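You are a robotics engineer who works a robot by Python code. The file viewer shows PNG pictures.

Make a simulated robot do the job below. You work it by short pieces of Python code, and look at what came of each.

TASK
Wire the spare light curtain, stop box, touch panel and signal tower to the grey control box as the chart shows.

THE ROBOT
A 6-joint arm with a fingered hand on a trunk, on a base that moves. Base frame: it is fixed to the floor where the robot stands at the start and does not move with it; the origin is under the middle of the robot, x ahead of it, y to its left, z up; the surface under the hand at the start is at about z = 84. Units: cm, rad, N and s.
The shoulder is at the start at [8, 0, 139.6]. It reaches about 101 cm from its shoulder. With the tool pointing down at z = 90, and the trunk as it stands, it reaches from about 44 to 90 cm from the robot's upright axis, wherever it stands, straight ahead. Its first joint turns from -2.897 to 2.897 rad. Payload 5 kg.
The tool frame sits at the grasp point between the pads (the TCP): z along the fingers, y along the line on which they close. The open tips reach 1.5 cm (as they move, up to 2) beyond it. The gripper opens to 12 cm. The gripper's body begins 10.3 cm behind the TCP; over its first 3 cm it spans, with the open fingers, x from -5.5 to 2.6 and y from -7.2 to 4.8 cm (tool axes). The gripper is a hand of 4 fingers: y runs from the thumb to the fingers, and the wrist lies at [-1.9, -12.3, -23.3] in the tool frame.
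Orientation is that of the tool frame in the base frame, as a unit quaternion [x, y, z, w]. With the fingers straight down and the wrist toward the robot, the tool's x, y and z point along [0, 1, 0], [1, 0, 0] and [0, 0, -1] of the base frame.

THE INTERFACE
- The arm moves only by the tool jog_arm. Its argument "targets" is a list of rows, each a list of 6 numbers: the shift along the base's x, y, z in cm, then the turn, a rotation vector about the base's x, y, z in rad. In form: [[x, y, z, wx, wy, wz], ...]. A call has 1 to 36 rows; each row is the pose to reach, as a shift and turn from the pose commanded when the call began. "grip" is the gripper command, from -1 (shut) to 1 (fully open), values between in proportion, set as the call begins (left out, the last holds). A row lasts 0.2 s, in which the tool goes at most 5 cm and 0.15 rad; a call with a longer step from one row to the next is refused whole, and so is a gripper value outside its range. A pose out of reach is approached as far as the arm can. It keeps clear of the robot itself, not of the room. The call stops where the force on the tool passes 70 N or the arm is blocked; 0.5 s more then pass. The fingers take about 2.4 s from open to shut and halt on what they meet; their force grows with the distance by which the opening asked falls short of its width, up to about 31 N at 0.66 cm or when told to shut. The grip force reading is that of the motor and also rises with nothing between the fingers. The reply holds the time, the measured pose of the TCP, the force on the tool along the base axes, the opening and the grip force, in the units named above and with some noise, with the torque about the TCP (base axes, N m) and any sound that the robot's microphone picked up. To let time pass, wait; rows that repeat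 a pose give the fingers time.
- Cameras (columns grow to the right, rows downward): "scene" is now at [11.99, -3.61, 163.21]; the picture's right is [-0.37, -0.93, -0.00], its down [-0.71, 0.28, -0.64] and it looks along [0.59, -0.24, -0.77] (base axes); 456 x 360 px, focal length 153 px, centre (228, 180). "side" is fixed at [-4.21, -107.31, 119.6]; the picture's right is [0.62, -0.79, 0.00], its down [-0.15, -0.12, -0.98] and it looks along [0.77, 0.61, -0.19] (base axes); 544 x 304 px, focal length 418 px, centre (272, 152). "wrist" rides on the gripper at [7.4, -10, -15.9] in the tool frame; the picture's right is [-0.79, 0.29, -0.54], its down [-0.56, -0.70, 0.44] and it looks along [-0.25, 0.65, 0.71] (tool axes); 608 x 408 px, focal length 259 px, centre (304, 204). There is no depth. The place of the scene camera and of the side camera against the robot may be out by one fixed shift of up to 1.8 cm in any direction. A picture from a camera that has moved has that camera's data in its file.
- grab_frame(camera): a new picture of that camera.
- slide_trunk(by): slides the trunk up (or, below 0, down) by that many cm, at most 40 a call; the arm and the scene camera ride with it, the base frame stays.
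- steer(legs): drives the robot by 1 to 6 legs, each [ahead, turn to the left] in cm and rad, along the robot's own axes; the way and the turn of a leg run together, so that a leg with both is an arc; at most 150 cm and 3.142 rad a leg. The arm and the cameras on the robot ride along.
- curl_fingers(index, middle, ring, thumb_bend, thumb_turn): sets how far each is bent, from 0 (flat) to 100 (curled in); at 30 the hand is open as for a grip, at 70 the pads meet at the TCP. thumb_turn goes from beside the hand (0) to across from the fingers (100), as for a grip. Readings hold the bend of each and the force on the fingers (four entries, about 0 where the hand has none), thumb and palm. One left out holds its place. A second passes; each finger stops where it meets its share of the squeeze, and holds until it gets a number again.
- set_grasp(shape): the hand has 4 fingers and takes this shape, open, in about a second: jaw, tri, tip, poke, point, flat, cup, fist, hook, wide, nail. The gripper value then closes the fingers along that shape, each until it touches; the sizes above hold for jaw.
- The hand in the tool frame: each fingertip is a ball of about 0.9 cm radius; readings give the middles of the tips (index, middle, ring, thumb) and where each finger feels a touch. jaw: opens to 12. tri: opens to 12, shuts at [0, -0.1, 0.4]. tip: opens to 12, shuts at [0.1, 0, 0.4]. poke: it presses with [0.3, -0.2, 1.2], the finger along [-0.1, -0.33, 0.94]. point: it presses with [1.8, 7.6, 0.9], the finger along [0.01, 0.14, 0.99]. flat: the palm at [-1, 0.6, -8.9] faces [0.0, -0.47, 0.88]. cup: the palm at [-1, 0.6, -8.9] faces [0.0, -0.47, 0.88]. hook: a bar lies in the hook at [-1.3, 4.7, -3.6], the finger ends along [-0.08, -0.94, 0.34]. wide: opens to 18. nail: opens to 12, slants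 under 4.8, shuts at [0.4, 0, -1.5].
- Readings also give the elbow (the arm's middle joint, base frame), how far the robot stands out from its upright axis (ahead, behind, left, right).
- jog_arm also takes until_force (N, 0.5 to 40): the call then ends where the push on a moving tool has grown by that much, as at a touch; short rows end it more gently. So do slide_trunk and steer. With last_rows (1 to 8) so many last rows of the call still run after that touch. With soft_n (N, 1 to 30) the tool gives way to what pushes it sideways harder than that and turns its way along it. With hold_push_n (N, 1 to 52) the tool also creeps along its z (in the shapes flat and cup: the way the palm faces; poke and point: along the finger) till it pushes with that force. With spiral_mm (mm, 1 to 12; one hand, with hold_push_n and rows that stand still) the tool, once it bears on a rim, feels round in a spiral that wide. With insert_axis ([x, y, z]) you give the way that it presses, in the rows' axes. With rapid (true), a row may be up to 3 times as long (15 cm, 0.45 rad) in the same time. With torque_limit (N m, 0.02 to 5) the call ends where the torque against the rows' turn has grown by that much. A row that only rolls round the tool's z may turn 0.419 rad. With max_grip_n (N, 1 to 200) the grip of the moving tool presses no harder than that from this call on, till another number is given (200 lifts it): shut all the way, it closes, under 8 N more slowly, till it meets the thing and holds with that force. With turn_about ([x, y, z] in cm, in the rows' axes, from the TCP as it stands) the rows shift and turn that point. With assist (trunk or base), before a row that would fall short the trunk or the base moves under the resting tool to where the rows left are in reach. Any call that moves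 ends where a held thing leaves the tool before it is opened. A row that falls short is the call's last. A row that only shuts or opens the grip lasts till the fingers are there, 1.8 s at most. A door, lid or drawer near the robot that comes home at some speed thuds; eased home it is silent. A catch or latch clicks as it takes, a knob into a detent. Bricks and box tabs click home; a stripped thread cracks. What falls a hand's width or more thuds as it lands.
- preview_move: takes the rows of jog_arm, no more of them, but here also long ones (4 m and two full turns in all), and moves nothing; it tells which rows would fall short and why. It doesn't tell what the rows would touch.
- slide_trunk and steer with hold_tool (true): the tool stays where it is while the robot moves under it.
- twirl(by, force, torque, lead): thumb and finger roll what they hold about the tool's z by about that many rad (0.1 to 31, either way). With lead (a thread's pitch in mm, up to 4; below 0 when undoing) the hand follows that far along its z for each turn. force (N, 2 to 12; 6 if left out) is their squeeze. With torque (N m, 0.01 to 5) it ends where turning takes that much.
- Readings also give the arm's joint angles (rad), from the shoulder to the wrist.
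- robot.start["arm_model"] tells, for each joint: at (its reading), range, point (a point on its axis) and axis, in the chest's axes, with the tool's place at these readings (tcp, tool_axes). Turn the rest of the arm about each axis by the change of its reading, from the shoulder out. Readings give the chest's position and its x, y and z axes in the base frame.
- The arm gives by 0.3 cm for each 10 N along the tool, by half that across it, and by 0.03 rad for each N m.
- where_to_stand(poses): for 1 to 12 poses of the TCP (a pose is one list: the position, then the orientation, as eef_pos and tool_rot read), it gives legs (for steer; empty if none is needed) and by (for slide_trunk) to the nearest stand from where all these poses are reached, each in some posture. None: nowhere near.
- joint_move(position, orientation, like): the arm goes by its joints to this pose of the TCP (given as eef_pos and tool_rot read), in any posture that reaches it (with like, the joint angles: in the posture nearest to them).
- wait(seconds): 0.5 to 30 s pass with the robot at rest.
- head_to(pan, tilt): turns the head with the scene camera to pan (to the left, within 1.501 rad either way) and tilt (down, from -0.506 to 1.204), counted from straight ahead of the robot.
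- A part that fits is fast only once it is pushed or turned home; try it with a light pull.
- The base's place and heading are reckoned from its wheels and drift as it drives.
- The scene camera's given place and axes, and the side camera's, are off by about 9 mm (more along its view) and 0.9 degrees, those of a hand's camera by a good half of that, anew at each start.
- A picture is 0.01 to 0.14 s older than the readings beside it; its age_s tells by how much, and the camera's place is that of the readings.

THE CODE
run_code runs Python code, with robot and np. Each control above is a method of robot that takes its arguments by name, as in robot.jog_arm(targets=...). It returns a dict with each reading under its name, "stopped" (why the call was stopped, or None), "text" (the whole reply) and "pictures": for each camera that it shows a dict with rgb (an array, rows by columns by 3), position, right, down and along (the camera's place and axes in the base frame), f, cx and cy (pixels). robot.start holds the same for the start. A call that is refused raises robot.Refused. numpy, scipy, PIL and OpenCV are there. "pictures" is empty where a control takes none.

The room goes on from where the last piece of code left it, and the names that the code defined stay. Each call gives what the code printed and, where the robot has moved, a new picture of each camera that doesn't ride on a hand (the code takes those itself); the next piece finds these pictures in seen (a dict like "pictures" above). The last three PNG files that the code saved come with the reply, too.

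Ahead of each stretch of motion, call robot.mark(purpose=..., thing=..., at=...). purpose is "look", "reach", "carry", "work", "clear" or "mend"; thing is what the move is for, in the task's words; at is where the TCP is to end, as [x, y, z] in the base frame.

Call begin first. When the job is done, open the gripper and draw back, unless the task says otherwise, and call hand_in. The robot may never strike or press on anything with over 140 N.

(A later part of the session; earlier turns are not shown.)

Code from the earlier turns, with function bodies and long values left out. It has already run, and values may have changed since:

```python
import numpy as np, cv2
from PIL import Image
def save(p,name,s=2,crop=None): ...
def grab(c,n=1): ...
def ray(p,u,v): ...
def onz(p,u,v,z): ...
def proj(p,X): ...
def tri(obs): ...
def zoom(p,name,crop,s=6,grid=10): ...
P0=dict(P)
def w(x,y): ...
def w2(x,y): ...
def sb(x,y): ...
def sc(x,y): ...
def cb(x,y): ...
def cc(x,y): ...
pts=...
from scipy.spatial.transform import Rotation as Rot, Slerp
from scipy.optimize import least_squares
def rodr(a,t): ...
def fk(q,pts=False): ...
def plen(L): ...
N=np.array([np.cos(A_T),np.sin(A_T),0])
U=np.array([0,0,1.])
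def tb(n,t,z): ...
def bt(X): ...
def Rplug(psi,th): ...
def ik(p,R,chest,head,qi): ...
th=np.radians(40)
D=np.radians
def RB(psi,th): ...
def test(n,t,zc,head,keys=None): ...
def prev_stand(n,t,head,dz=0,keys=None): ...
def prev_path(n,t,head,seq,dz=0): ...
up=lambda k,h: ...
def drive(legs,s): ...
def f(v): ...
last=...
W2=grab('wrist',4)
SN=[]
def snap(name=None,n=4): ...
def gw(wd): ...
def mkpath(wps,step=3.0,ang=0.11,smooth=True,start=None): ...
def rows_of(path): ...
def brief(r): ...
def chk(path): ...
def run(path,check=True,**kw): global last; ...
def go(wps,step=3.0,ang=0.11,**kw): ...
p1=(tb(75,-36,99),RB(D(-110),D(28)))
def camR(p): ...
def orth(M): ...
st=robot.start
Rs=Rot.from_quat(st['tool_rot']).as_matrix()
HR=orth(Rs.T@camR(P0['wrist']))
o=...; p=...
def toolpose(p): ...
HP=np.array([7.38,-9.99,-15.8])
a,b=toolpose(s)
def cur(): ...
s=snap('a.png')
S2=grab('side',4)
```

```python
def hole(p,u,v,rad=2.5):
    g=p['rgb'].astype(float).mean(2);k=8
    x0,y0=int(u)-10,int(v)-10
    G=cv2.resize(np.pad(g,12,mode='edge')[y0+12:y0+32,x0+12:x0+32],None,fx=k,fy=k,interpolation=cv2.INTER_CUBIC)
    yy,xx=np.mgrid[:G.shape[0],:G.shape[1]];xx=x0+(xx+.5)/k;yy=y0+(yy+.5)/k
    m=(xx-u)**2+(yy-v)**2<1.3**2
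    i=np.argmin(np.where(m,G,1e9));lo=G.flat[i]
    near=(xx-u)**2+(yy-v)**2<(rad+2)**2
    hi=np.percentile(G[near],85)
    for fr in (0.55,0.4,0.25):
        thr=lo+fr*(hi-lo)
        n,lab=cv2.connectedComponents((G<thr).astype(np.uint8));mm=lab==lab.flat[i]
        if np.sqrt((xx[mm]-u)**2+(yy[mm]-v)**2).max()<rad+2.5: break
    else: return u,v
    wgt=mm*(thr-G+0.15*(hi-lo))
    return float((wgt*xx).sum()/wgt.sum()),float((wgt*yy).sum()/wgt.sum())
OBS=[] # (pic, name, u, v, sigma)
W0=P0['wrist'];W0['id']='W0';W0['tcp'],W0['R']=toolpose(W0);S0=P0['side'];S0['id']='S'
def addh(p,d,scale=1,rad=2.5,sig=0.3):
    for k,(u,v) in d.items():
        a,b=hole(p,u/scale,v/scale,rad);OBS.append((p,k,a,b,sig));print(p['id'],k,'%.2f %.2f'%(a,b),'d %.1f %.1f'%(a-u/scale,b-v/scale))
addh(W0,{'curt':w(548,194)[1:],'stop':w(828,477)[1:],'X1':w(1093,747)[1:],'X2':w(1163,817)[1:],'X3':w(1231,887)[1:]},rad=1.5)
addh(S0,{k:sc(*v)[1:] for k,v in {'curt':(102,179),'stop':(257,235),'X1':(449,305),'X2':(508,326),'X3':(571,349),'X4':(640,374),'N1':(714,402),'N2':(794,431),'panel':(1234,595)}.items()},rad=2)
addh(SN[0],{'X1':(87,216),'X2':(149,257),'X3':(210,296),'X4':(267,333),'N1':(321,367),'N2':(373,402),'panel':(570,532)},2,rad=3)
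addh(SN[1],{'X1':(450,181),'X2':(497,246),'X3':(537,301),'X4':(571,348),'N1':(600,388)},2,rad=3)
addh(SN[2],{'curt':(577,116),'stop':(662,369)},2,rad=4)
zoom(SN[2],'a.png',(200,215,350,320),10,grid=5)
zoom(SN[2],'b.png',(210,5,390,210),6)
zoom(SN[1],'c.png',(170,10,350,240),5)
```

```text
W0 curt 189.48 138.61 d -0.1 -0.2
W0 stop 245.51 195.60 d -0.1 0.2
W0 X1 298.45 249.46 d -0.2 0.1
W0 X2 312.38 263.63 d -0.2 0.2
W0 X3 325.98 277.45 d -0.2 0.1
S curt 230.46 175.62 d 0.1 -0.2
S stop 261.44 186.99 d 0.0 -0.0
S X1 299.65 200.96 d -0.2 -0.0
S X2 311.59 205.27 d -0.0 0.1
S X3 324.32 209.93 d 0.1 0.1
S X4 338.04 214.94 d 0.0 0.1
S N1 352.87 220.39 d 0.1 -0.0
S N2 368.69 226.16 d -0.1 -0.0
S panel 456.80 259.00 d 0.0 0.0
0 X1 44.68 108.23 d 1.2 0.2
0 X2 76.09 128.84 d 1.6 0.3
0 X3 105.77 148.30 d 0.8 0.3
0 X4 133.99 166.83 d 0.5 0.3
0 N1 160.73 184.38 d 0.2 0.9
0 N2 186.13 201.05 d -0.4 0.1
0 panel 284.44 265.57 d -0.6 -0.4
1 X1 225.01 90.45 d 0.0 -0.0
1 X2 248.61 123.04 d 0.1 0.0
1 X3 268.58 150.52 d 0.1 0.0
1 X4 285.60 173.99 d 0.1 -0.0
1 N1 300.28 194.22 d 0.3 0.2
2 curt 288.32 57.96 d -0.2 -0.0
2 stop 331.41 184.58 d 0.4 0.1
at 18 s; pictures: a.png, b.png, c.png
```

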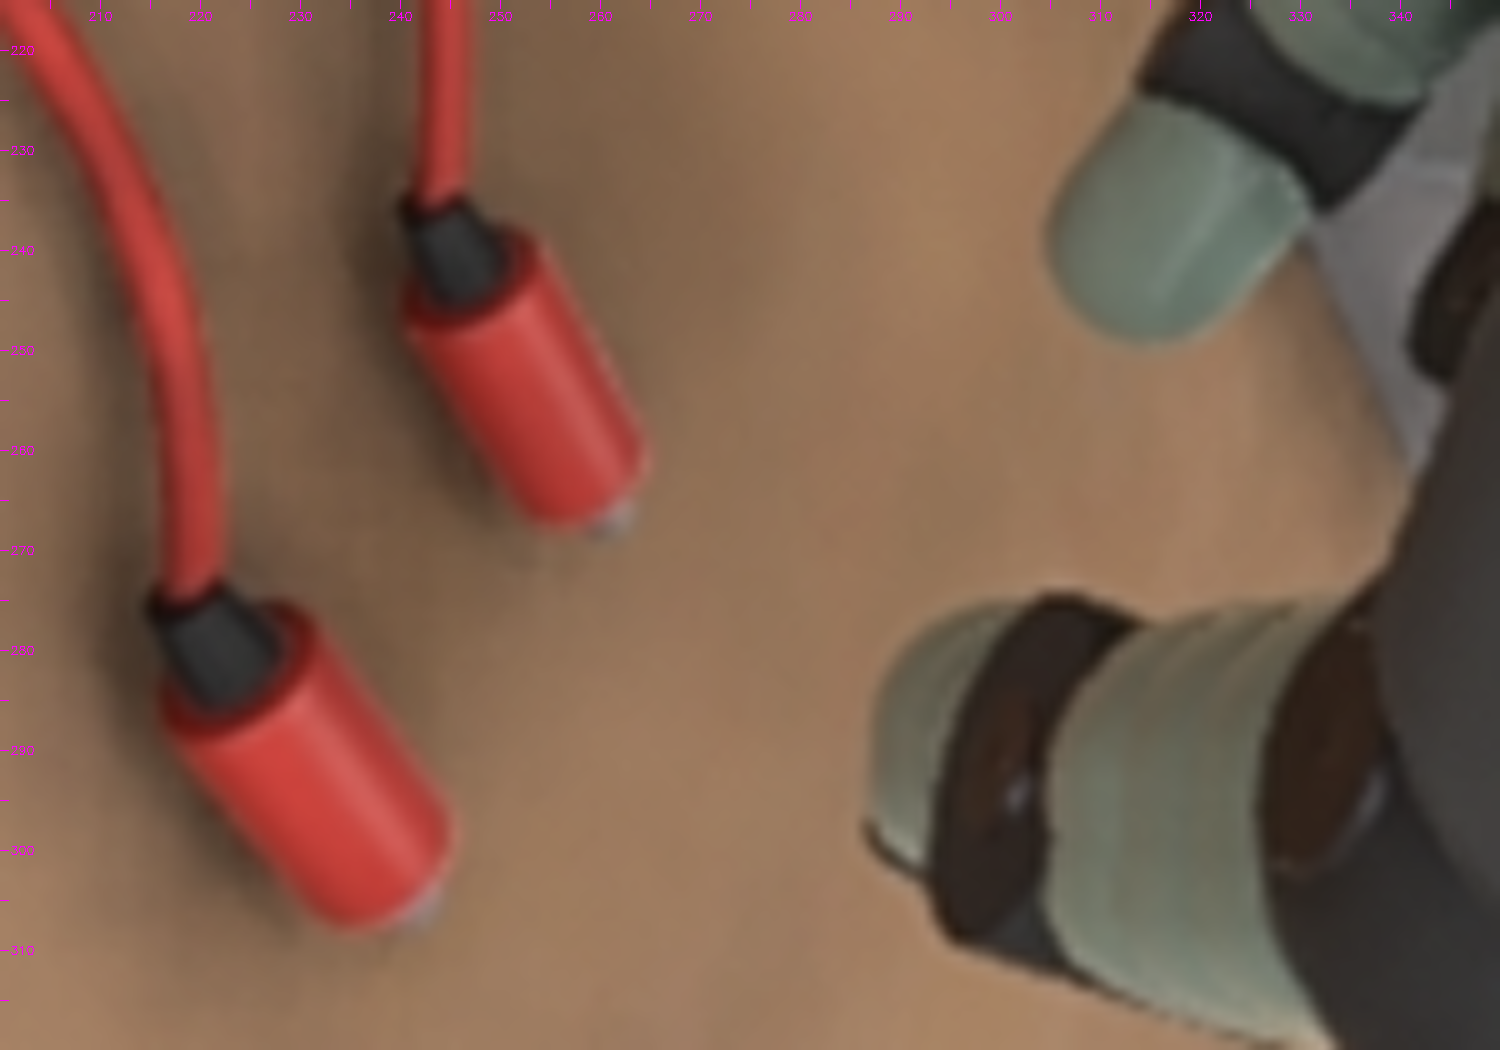

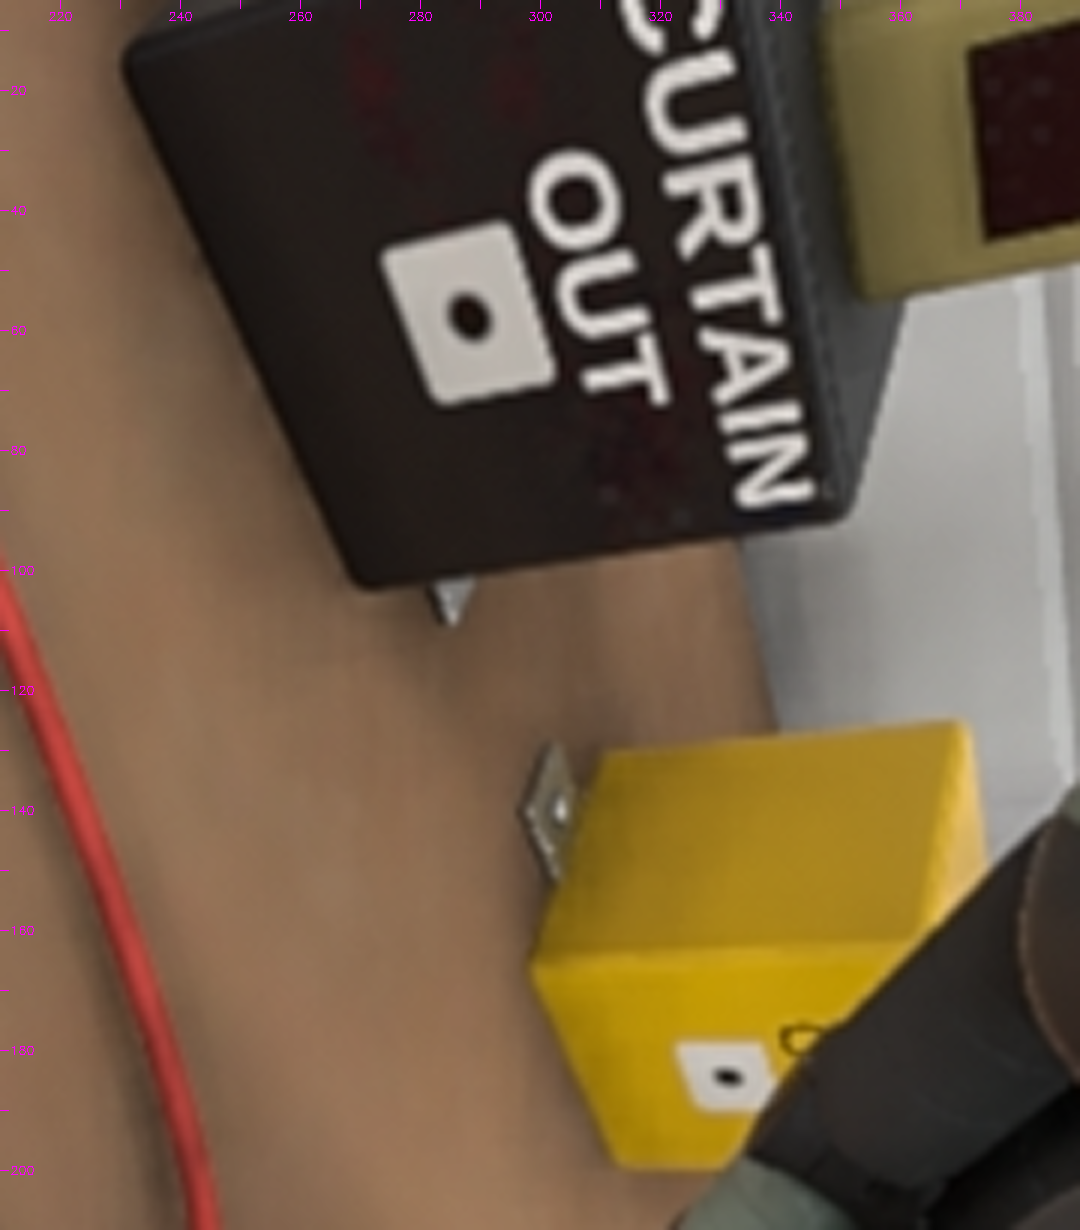

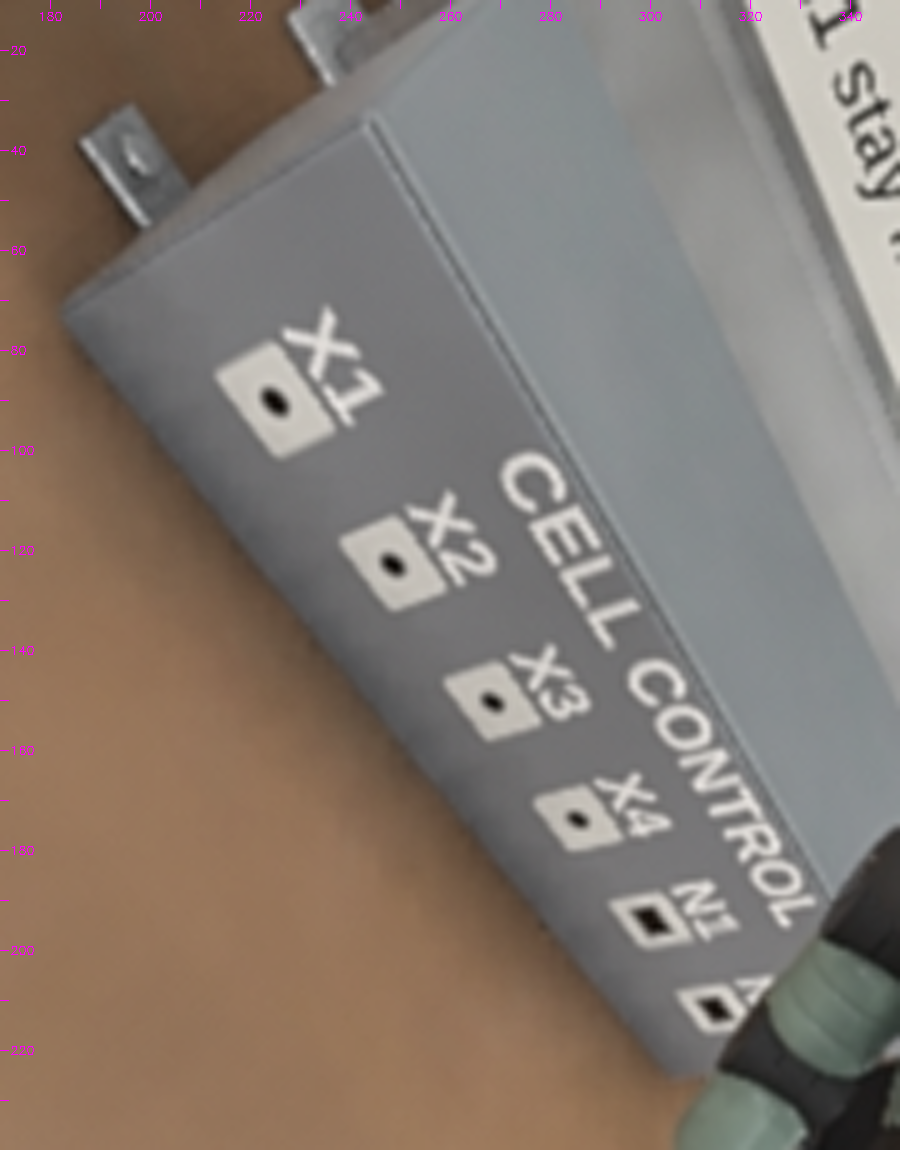

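```python
def addp(p,d,scale=1,sig=0.7):
    for k,(u,v) in d.items(): OBS.append((p,k,u/scale,v/scale,sig))
for k in ['redA','redB','blueA','blueB','yelA','yelB']:
    for p,u,v in pts[k][:2]: OBS.append((p,k,u,v,0.5))
addp(SN[2],{'redA':(252.7,252.6),'redB':(231,291.8),'blueA':(263,345.5),'blueB':(246,390.5)})
addp(W0,{'chBL':(319,169.3)});addp(S0,{'chBL':(312.6,153.3)})
addp(SN[0],{'chBR':(291.5,159)},sig=0.7)
# fingertip observations: (pic, tool point or world point, u, v, sigma)
TIPW=[(np.array([0.12,2.17,0.52]),314.9,239.2,0.8),(np.array([-0.05,-2.31,0.33]),299.5,287.7,1.5)]
TIPS=[(SN[2]['tcp']+SN[2]['R']@[0.12,2.17,0.52],207.75,177.1,0.4,False),(SN[2]['tcp']+SN[2]['R']@[-0.05,-2.31,0.33],191.25,177.75,0.5,False),
 (W0['tcp']+W0['R']@[-0.02,6.43,0.54],225.75,78.5,0.4,True),(W0['tcp']+W0['R']@[0.02,-7.04,0.14],180.25,78.25,0.5,True)]
CAL=np.zeros(15);LM={}
def odo(c,X,R=None):
    Rz=rodr(U,c[14]);piv=np.array([60,-40,0.])
    Xn=Rz@(X-piv)+piv+[c[12],c[13],0]
    return Xn if R is None else (Xn,Rz@R)
def cam(p,c=None):
    c=CAL if c is None else c
    if p.get('id')=='S' or 'tcp' not in p:
        pos=p['position']+c[6:9];R=Rot.from_rotvec(c[9:12]).as_matrix()@orth(camR(p))
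    else:
        t_,Rt=p['tcp'],p['R']
        if p['id']=='W0': t_,Rt=odo(c,t_,Rt)
        pos=t_+Rt@(HP+c[0:3]);R=Rt@Rot.from_rotvec(c[3:6]).as_matrix()@HR
    return {'position':pos,'right':R[:,0],'down':R[:,1],'along':R[:,2],'f':p['f'],'cx':p['cx'],'cy':p['cy'],'rgb':p['rgb']}
SOCK=['curt','stop','X1','X2','X3','X4','N1','N2','panel','tower']
def BA(verbose=True):
    global CAL,LM
    names=[k for k in dict.fromkeys(o[1] for o in OBS) if sum(o[1]==k for o in OBS)>1]
    pics={id(o[0]):o[0] for o in OBS};pl=list(pics)
    X0=[LM[k] if k in LM else tri([(cam(o[0]),o[2],o[3]) for o in OBS if o[1]==k])[0] for k in names]
    ob=[o for o in OBS if o[1] in names];nl=len(names)
    def f(x,ret=False):
        c=x[:15];X=dict(zip(names,x[15:15+3*nl].reshape(-1,3)));dd=x[15+3*nl:].reshape(-1,6)
        cs={}
        for j,i in enumerate(pl):
            q=cam(pics[i],c)
            if pics[i]['id']!='S':
                Rr=Rot.from_rotvec(dd[j,3:]).as_matrix();q['position']=q['position']+dd[j,:3]
                for kk in ('right','down','along'): q[kk]=Rr@q[kk]
            cs[i]=q
        e=[(proj(cs[id(p)],X[k])-[u,v])/sg for p,k,u,v,sg in ob]
        ct=cam({'id':'t','tcp':np.zeros(3),'R':np.eye(3),'f':W0['f'],'cx':304,'cy':204,'rgb':None},c)
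        e+=[(proj(ct,a)-[u,v])/sg for a,u,v,sg in TIPW]
        sd=cam(S0,c)
        e+=[(proj(sd,odo(c,a) if old else a)-[u,v])/sg for a,u,v,sg,old in TIPS]
        if ret: return e,dd
        pr=[c[0:3]/0.35,c[3:6]/0.006,c[6:9]/1.3,c[9:12]/0.013,c[12:14]/1.5,c[14:]/0.02,dd[:,:3].ravel()/0.04,dd[:,3:].ravel()/0.001]
        zs=np.array([X[k][2] for k in SOCK if k in X]);pr.append((zs-zs.mean())/0.03)
        zs=np.array([X[k][2] for k in ['redA','redB','blueA','blueB','yelA','yelB']]);pr.append((zs-zs.mean())/0.05)
        B=np.array([X[k] for k in SOCK[2:8]]);pr.append(np.diff(B,2,axis=0).ravel()/0.02)
        return np.concatenate(e+pr)
    s_=least_squares(f,np.r_[CAL,np.ravel(X0),np.zeros(6*len(pl))],loss='soft_l1',f_scale=1.5,x_scale='jac',max_nfev=40)
    CAL=s_.x[:15];LM=dict(zip(names,s_.x[15:15+3*nl].reshape(-1,3)))
    cov=np.linalg.pinv(s_.jac.T@s_.jac);sd=np.sqrt(np.diag(cov))
    print('cost',s_.cost);print('HE',CAL[:3],np.degrees(CAL[3:6]),'sd',sd[:3],np.degrees(sd[3:6]));print('side',CAL[6:9],np.degrees(CAL[9:12]),'odo',CAL[12:14],np.degrees(CAL[14]))
    for i,k in enumerate(names): print('%6s'%k,bt(LM[k]),'sd',sd[15+3*i:18+3*i])
    e,dd=f(s_.x,True)
    for o,ee in zip(ob,e):
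        if np.abs(ee).max()>1.5: print('  res',o[0]['id'],o[1],ee*o[4])
    print('tips',[x.round(1).tolist() for x in e[len(ob):]])
BA()
```

```text
cost 12.722149864346814
HE [0.26 0.09 0.51] [-0.2   0.3   0.04] sd [0.1 0.1 0.1] [0.21 0.11 0.13]
side [0.93 0.24 0.39] [ 0.13 -0.32 -0.13] odo [ 0.47 -0.14] -0.06718653026160407
  curt [91.7   7.11 88.09] sd [0.1  0.11 0.08]
  stop [91.71 -9.88 88.08] sd [0.09 0.11 0.08]
    X1 [ 91.74 -26.62  88.08] sd [0.1  0.09 0.08]
    X2 [ 91.75 -31.12  88.08] sd [0.1  0.08 0.08]
    X3 [ 91.76 -35.62  88.09] sd [0.1  0.08 0.08]
    X4 [ 91.76 -40.12  88.09] sd [0.1  0.08 0.08]
    N1 [ 91.77 -44.62  88.09] sd [0.11 0.08 0.08]
    N2 [ 91.78 -49.11  88.09] sd [0.11 0.08 0.08]
 panel [ 91.83 -68.85  88.08] sd [0.14 0.1  0.08]
  redA [77.73 -3.18 84.8 ] sd [0.09 0.12 0.08]
  redB [73.74 -2.27 84.83] sd [0.09 0.13 0.08]
 blueA [ 71.21 -10.78  84.79] sd [0.09 0.13 0.08]
 blueB [ 67.39 -10.03  84.8 ] sd [0.09 0.13 0.08]
  yelA [ 58.55 -11.81  84.8 ] sd [0.1  0.15 0.08]
  yelB [ 54.98 -13.65  84.81] sd [0.09 0.16 0.08]
  chBL [104.85 -16.9   97.49] sd [0.29 0.17 0.22]
tips [[-0.1, -0.5], [1.5, 1.4], [-0.5, 0.9], [1.7, 1.2], [0.4, 0.5], [-0.6, -1.9]]
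at 18 s; pictures: none, as the robot has not moved
```

```python
from scipy.ndimage import map_coordinates
from scipy.spatial import ConvexHull
def score(rgb,col):
    r_,g_,b_=[rgb[...,i].astype(float) for i in range(3)];sm=r_+g_+b_+30
    return {'red':(r_-g_)/sm,'yel':(g_-b_)/sm,'blue':(b_-r_)/sm,'grn':(g_-r_)/sm}[col]
def projN(c,X):
    d=np.atleast_2d(X)-c['position'];z=d@c['along'];return np.c_[c['cx']+c['f']*(d@c['right'])/z,c['cy']+c['f']*(d@c['down'])/z]
def frame(d,up=U):
    d=d/np.linalg.norm(d);a=np.cross(up,d);a/=np.linalg.norm(a);return d,a,np.cross(d,a)
ANG=np.linspace(0,2*np.pi,48,endpoint=False)
def cylpts(X,d,s0,s1,r):
    d,a,b=frame(d);ring=r*(np.outer(np.cos(ANG),a)+np.outer(np.sin(ANG),b))
    return np.vstack([X+s0*d+ring,X+s1*d+ring])
def hull(uv): return uv[ConvexHull(uv).vertices]
def sdist(H,Q):
    E=np.roll(H,-1,0)-H;L=np.linalg.norm(E,axis=1);nn=np.c_[E[:,1],-E[:,0]]/L[:,None]
    return ((Q[:,None,:]-H[None])*nn[None]).sum(2).max(1)
def edges(H,sc_,rng=3.0,mind=0.08,sp=1.0):
    Hc=np.vstack([H,H[:1]]);s_=np.r_[0,np.cumsum(np.linalg.norm(np.diff(Hc,axis=0),axis=1))];t_=np.arange(0,s_[-1],sp)
    g=lambda t:np.c_[np.interp(t%s_[-1],s_,Hc[:,0]),np.interp(t%s_[-1],s_,Hc[:,1])]
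    Q=g(t_);tg=g(t_+.5)-g(t_-.5);tg/=np.linalg.norm(tg,axis=1)[:,None];nn=np.c_[tg[:,1],-tg[:,0]]
    o=np.arange(-rng-1.5,rng+1.51,0.25);out=[]
    for q,n_ in zip(Q,nn):
        L=q+o[:,None]*n_;v=map_coordinates(sc_,[L[:,1]-.5,L[:,0]-.5],order=1,mode='nearest')
        dv=v[:-12]-v[12:];i=np.argmax(dv)
        if dv[i]<mind: continue
        mid=(v[i]+v[i+12])/2;seg=v[i:i+13];j=np.where((seg[:-1]>=mid)&(seg[1:]<mid))[0]
        if len(j)==0: continue
        j=j[0];out.append(q+(o[i+j]+0.25*(seg[j]-mid)/(seg[j]-seg[j+1]))*n_)
    return np.array(out)
def dirv(psi,el=0): return np.array([np.cos(psi)*np.cos(el),np.sin(psi)*np.cos(el),np.sin(el)])
def fitmodel(cams,col,x0,model,prior,iters=(4,3,2,2),keep=None):
    x=np.array(x0,float);scs=[score(c['rgb'],col) for c in cams]
    for rng in iters:
        Es=[edges(hull(projN(c,model(x))),s_,rng) for c,s_ in zip(cams,scs)]
        if keep: Es=[E[keep(E,i)] for i,E in enumerate(Es)]
        f=lambda y:np.concatenate([sdist(hull(projN(c,model(y))),E)/0.5 for c,E in zip(cams,Es) if len(E)]+[prior(y)])
        r_=least_squares(f,x,loss='cauchy',f_scale=1.0,diff_step=None,x_scale='jac',max_nfev=30);x=r_.x
    return x,Es,np.median(np.abs(r_.fun))*0.5
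def overlay(c,name,polys=(),dots=(),s=10,pad=25,marks=(),box=None):
    allp=np.vstack(list(polys)+[np.atleast_2d(m) for m in marks])
    h,w_=c['rgb'].shape[:2]
    x0,y0=np.maximum(allp.min(0)-pad,0).astype(int);x1,y1=np.minimum(allp.max(0)+pad,[w_,h]).astype(int)
    if box: x0,y0,x1,y1=box
    s=int(max(2,min(s,1300/(x1-x0),1000/(y1-y0))))
    im=cv2.resize(c['rgb'][y0:y1,x0:x1],None,fx=s,fy=s,interpolation=cv2.INTER_CUBIC).copy()
    tr=lambda q:((np.array(q)-[x0,y0])*s).round().astype(np.int32)
    for H in polys: cv2.polylines(im,[tr(H)],True,(0,255,255),1,cv2.LINE_AA)
    for E in dots:
        for q in E: cv2.circle(im,tuple(int(a) for a in tr(q)),1,(255,255,255),-1)
    for q in marks: cv2.drawMarker(im,tuple(int(a) for a in tr(q)),(255,0,255),cv2.MARKER_CROSS,12,1)
    for x in range((x0//10+1)*10,x1,10): cv2.line(im,((x-x0)*s,0),((x-x0)*s,8),(255,0,255),1);cv2.putText(im,str(x),((x-x0)*s-12,20),0,0.4,(255,0,255),1)
    for y in range((y0//10+1)*10,y1,10): cv2.line(im,(0,(y-y0)*s),(8,(y-y0)*s),(255,0,255),1);cv2.putText(im,str(y),(10,(y-y0)*s+4),0,0.4,(255,0,255),1)
    if name: Image.fromarray(im).save(name)
    return im
mdl=lambda x:cylpts(x[:3],dirv(x[3]),-x[4]/2,x[4]/2,x[5])
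FIT={}
for k,psi in [('redA',-114),('redB',-114),('blueA',65),('blueB',65),('yelA',104),('yelB',104)]:
    cs=[cam(W0),cam(S0)]+([cam(SN[2])] if k[0]!='y' else [])
    x,Es,e=fitmodel(cs,k[:-1],np.r_[LM[k],D(psi),3.0,0.7],mdl,lambda y:np.array([(y[2]-84.8)/0.05]),iters=(2,2,1.5))
    FIT[k]=x;print(k,bt(x[:3]),np.degrees(x[3]).round(1),x[4:],'res %.2f'%e)
    if k=='redA': 
        overlay(cs[2],'a.png',[hull(projN(cs[2],mdl(x)))],[Es[2]],s=14,pad=12);overlay(cs[0],'b.png',[hull(projN(cs[0],mdl(x)))],[Es[0]],s=16,pad=14)
```

```text
redA [77.66 -3.08 84.88] -117.0 [2.67 0.67] res 0.22
redB [73.75 -2.32 84.84] -117.1 [2.68 0.67] res 0.21
blueA [ 71.21 -10.94  84.78] 63.8 [2.78 0.67] res 0.25
blueB [ 67.33 -10.2   84.81] 63.6 [2.76 0.67] res 0.22
yelA [ 58.57 -11.97  84.73] 103.2 [2.98 0.73] res 0.28
yelB [ 55.03 -13.8   84.75] 103.5 [2.97 0.74] res 0.26
at 18 s; pictures: a.png, b.png
```

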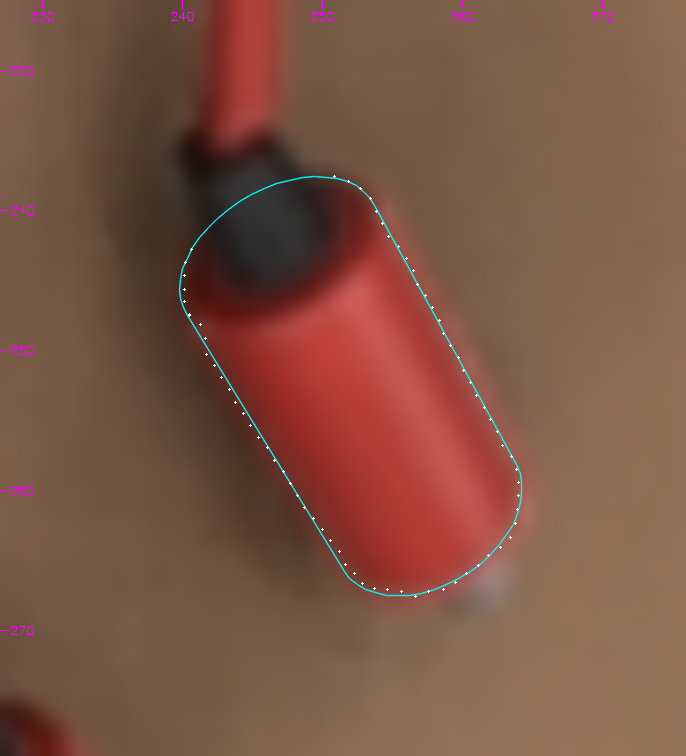

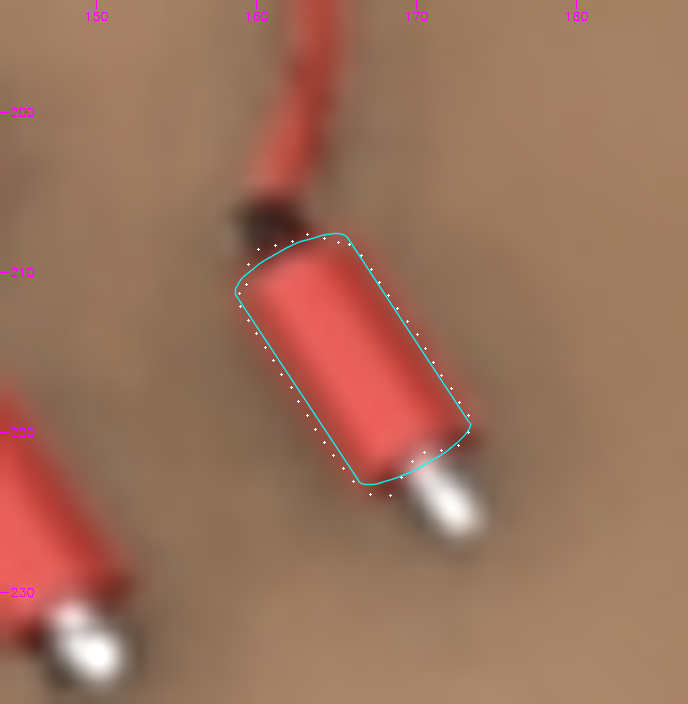

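```python
ZT=84.1;PL=2.8;PR=0.7;PIN=1.0
GC=np.array([0.03,-0.06,0.43])   # pinch centre in tool
gy=np.array([0.17,3.5,0.16]);gy/=np.linalg.norm(gy);gx=np.cross(gy,[0,0,1.]);gx/=np.linalg.norm(gx);GR=np.column_stack([gx,gy,np.cross(gx,gy)])
def grasp_pose(X,psi,opt,back=0.2,h=0.9,th=th):
    R=(Rplug(psi,th) if opt=='A' else RB(psi,th))@GR.T
    c=X-back*dirv(psi);c[2]=ZT+h
    return c-R@GC,R
pg,Rg=grasp_pose(FIT['redA'][:3].copy(),FIT['redA'][3],'B')
pg=pg+0.05*Rg[:,1]
robot.mark(purpose="reach",thing="red lead's first plug",at=pg.tolist())
go([(pg+1.8*U,Rg)],step=2.0,grip=gw(2.2))
s=snap('a.png');print('err',bt(s['tcp']-pg))
c=cam(s);m3=lambda x:cylpts(x[:3],dirv(x[3]),-PL/2,PL/2,PR-0.02)
x,Es,e=fitmodel([c,cam(SN[2])],'red',FIT['redA'][:4],m3,lambda y:np.array([(y[2]-84.8)/0.1]));print(bt(x[:3]),np.degrees(x[3]),e)
tp=np.array(last['fingertips'])
overlay(c,'b.png',[hull(projN(c,m3(x)))],[Es[0]],marks=[proj(c,s['tcp']+s['R']@tp[0]),proj(c,s['tcp']+s['R']@tp[3])])
```

```text
t 19.2 stopped None tcp(tab) [77.93 -2.77 87.05] F(tab) [-0.03  0.1  -0.3 ] M [-0.03, 0.01, -0.04] w 2.24 gf 0.1 ff [0.1, 0.0, 0.0, 0.0, 0.0, 0.0]
    fingertips: [[0.04, 1.84, 0.43], [-1.13, -0.38, -5.46], [-3.29, -0.73, -6.5], [0.01, -2.06, 0.39]]
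    joints allow a turn about the tool's z of: [0.698, -1.745]
err [ 0.04 -0.14  1.98]
[77.76 -3.35 84.71] -116.53842574506052 0.24240911270674545
at 19 s; pictures: scene, side, a.png, b.png
```

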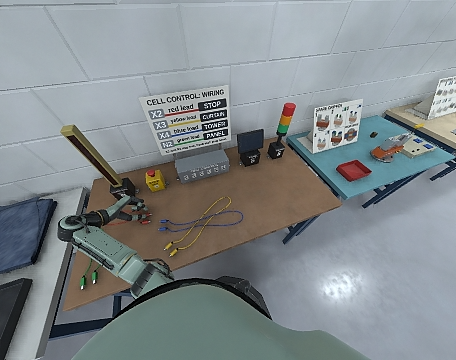

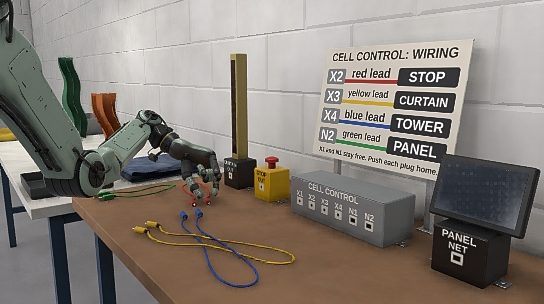

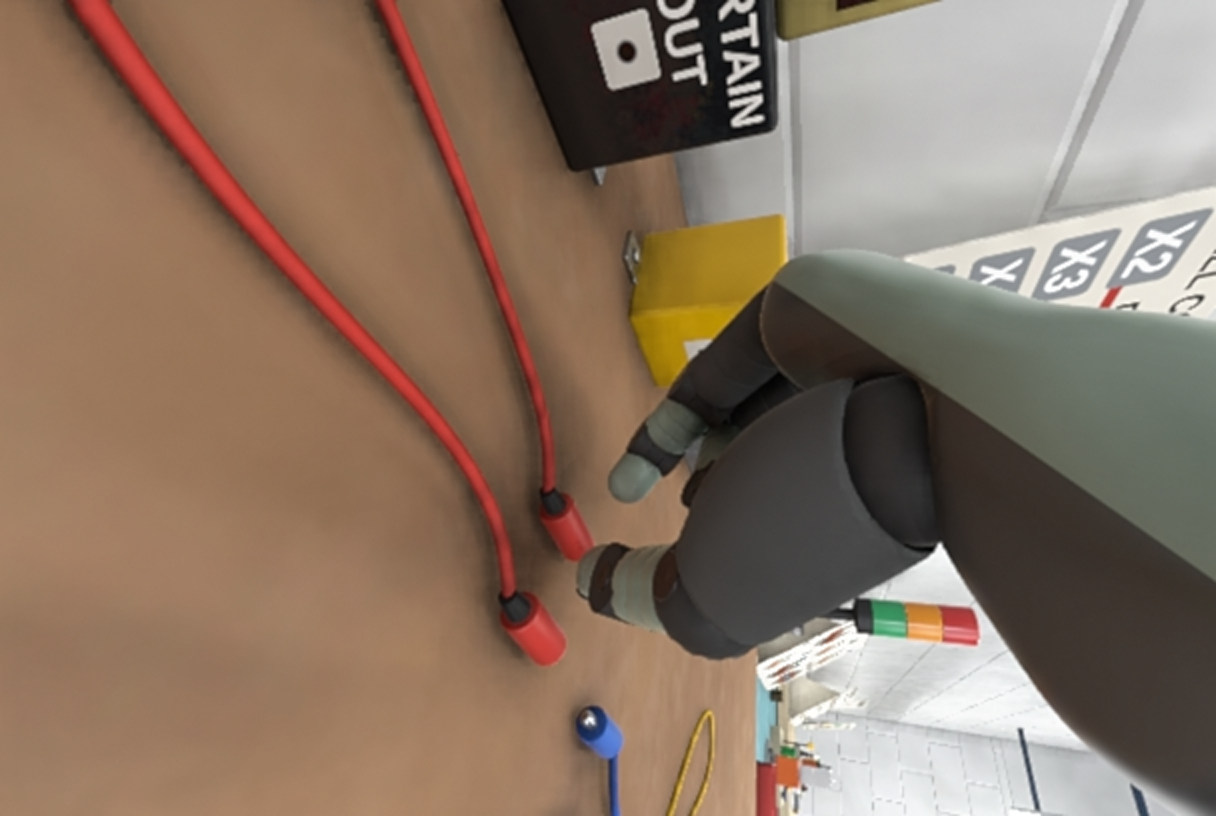

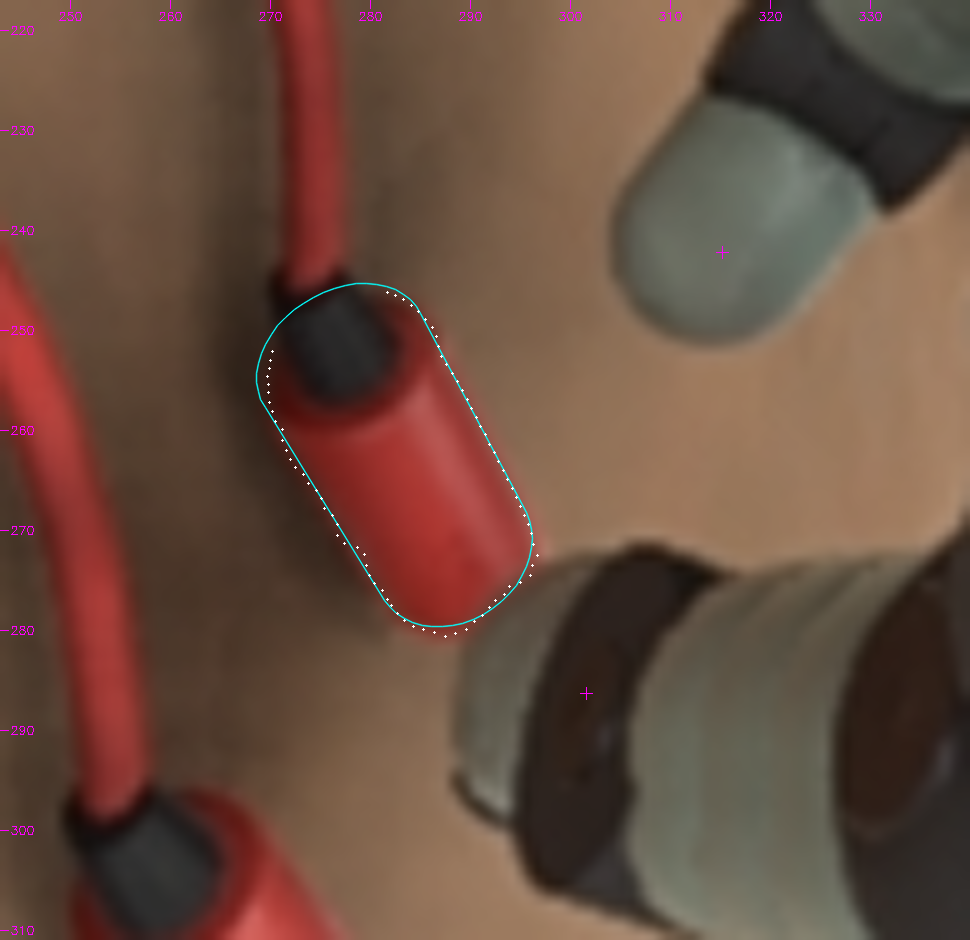

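```python
GR=np.eye(3);GC=np.array([0.03,-0.1,0.41])
addh(s,{'curt':(626,51)},2,rad=4)
Xa=tb(77.72,-3.2,84.8)
pg,Rg=grasp_pose(Xa,D(-116.8),'B')
p0,_=cur()
path=[(pg+1.0*U,Rg),(pg+0.4*U,Rg),(pg+0.15*U,Rg),(pg-0.05*U,Rg),(pg-0.2*U,Rg),(pg-0.35*U,Rg)]
run(path,until_force=2.5)
print('err',bt(cur()[0]-pg))
s=snap('a.png');c=cam(s)
overlay(c,'b.png',[hull(projN(c,m3(np.r_[Xa,D(-116.8)])))],pad=35)
```

```text
3 curt 313.45 25.96 d 0.4 0.5
t 20.8 stopped stopped in row 4: the force on the tool changed by as much as was asked; the commanded pose now lies on the row's line, as far along as the tool got tcp(tab) [77.81 -2.64 85.52] F(tab) [0.2  1.19 0.3 ] M [-0.01, -0.06, 0.02] w 2.27 gf 0.1 ff [0.7, 0.0, 0.0, 0.1, 0.0, 0.0]
    fingertips: [[0.16, 1.98, 0.43], [-1.13, -0.38, -5.46], [-3.29, -0.73, -6.5], [0.01, -2.06, 0.39]]
    touch: [[0.47, 2.21, 1.64], -, -, -]
    joints allow a turn about the tool's z of: [0.873, -2.269]
    stopped in row 4: the force on the tool changed by as much as was asked; the commanded pose now lies on the row's line, as far along as the tool got
err [-0.03  0.01  0.24]
at 21 s; pictures: scene, side, a.png, b.png
```

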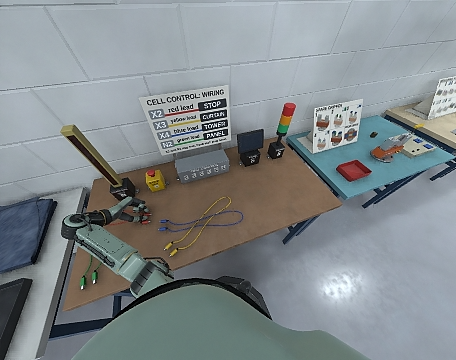

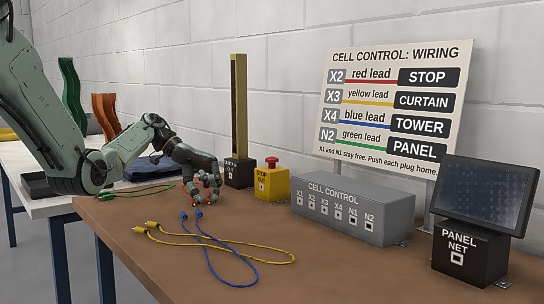

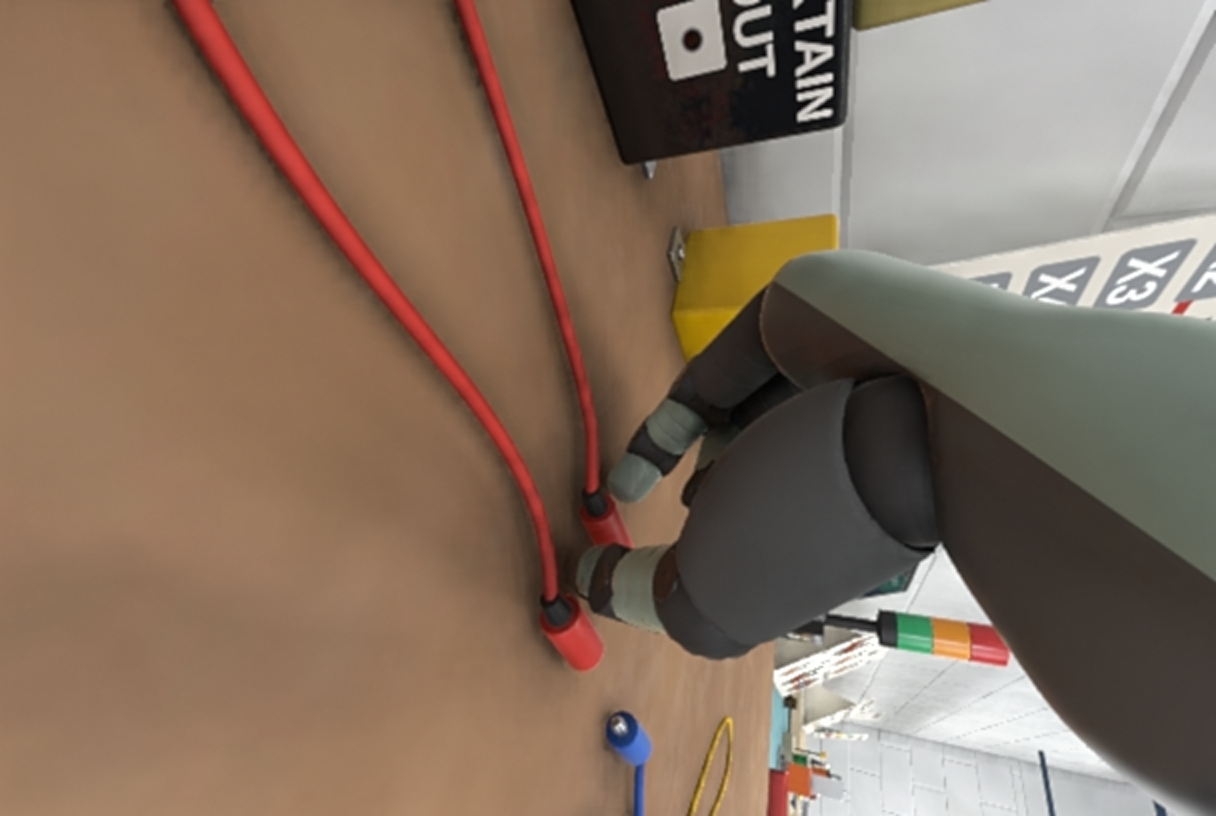

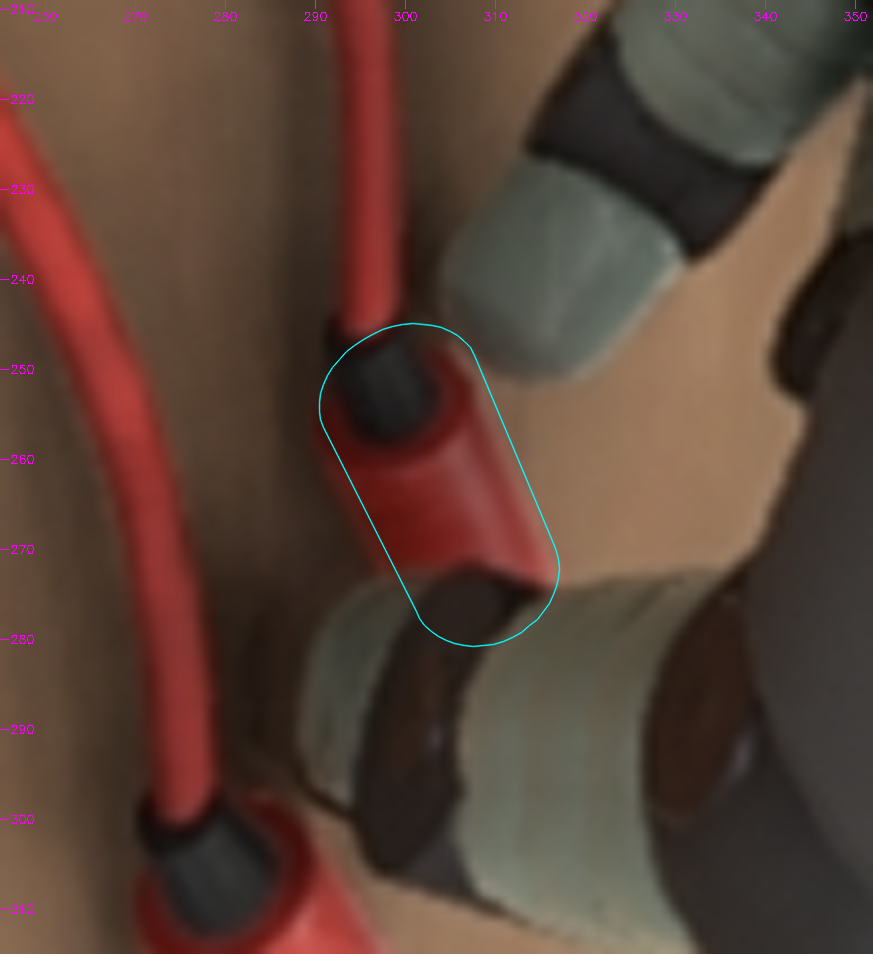

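```python
ZT=84.0
Z=[0.0]*6
last=robot.jog_arm(targets=[Z],grip=-1,max_grip_n=20);brief(last)
s=snap();c=cam(s)
overlay(c,'a.png',[hull(projN(c,m3(np.r_[Xa,D(-116.8)])))],pad=35)
print(last['bend'])
```

```text
t 22.3 stopped None tcp(tab) [77.79 -2.77 85.52] F(tab) [ 1.08 -0.54  3.1 ] M [-0.03, 0.01, 0.0] w 0.88 gf 20.0 ff [16.9, 0.0, 0.0, 0.0, 15.7, 0.0]
    mean force: [0.24, -0.47, 1.89]
    fingertips: [[0.21, 1.12, 0.54], [-1.14, -0.45, -6.2], [-3.36, -0.74, -7.09], [-0.03, -1.19, 0.27]]
    touch: [[0.33, 0.67, 0.6], -, -, [0.18, -0.57, 0.6]]
    joints allow a turn about the tool's z of: [0.873, -2.269]
[67.0, 97.0, 98.0, 68.0, 100.0]
at 22 s; pictures: scene, side, a.png
```

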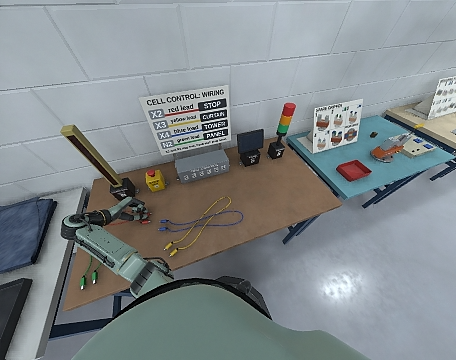

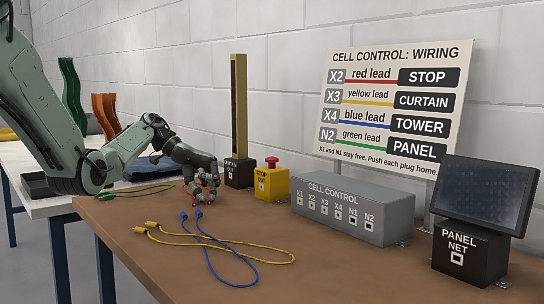

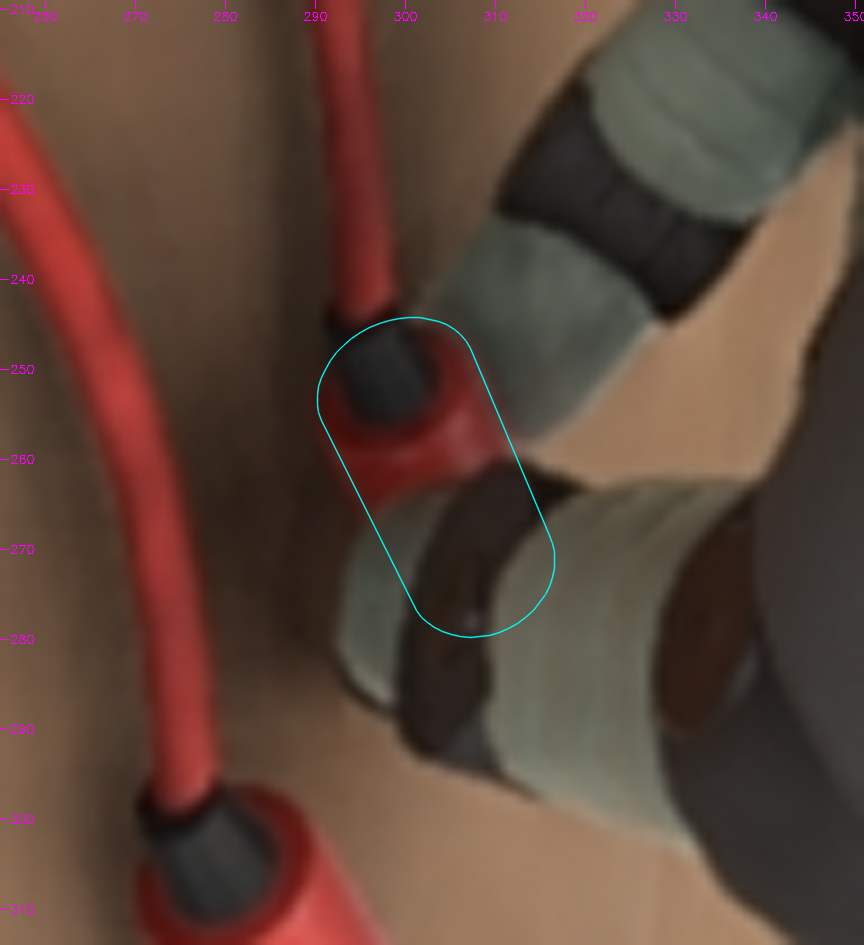

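```python
pt,Rt=cur()
Xa=tb(77.70,-3.2,84.7)
HELD={'c':Rt.T@(Xa-pt),'d':Rt.T@dirv(D(-116.8))};print(HELD)
sG=s;SG=grab('side',6)
def ins_pose(sock,gap,opt='B',roll=0.0,nrm=None):
    nrm=N if nrm is None else nrm
    R=(Rplug if opt=='A' else RB)(np.arctan2(nrm[1],nrm[0]),th)
    d=R@HELD['d'];ax=np.cross(d,nrm)
    R=Rot.from_rotvec(ax/max(np.linalg.norm(ax),1e-9)*np.arcsin(np.linalg.norm(ax))).as_matrix()@R
    R=rodr(nrm,roll)@R
    tip=HELD['c']+(PL/2+PIN)*HELD['d']
    return sock-gap*nrm-R@tip,R
pi_,Ri=ins_pose(LM['stop'],2.0)
robot.mark(purpose="carry",thing="red lead's first plug to STOP",at=ins_pose(LM['stop'],-1.0)[0].tolist())
mid=(tb(80.5,-7.5,90.0),RB(D(-65),th))
go([(pt+2.5*U,Rt),mid,(pi_,Ri)],step=2.0,ang=0.10)
s=snap('a.png');c=cam(s)
def held_world(s): return s['tcp']+s['R']@HELD['c'],s['R']@HELD['d']
def plugpolys(c,X,d): return [hull(projN(c,cylpts(X,d,-PL/2,PL/2,PR))),hull(projN(c,cylpts(X,d,PL/2,PL/2+PIN,0.23)))]
X,d=held_world(s);print('tip',bt(X+2.4*d),bt(d),'sock',bt(LM['stop']))
overlay(c,'b.png',plugpolys(c,X,d),marks=[proj(c,LM['stop'])],pad=30)
S3=grab('side',6);cs_=cam(S3)
overlay(cs_,'c.png',plugpolys(cs_,X,d),marks=[proj(cs_,LM['stop'])],s=20,pad=18)
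```

```text
{'c': array([0.2 , 0.04, 1.1 ]), 'd': array([-0.77,  0.  ,  0.64])}
t 26.1 stopped stopped in row 17: the held thing left the tool; the commanded pose is now the measured one tcp(tab) [82.22 -8.07 89.65] F(tab) [-0.35  0.53 -0.6 ] M [-0.01, -0.03, 0.0] w 0.0 gf 12.2 ff [0.0, 0.1, 0.0, 0.0, 0.0, 0.1]
    fingertips: [[0.28, 0.8, 0.45], [-1.2, -0.42, -5.61], [-3.37, -0.87, -6.57], [-0.01, -0.95, 0.41]]
    joints allow a turn about the tool's z of: [2.618, -1.222]
    stopped in row 17: the held thing left the tool; the commanded pose is now the measured one
tip [84.84 -9.7  88.74] [ 0.82 -0.57  0.  ] sock [91.71 -9.88 88.08]
at 26 s; pictures: scene, side, a.png, b.png, c.png
```

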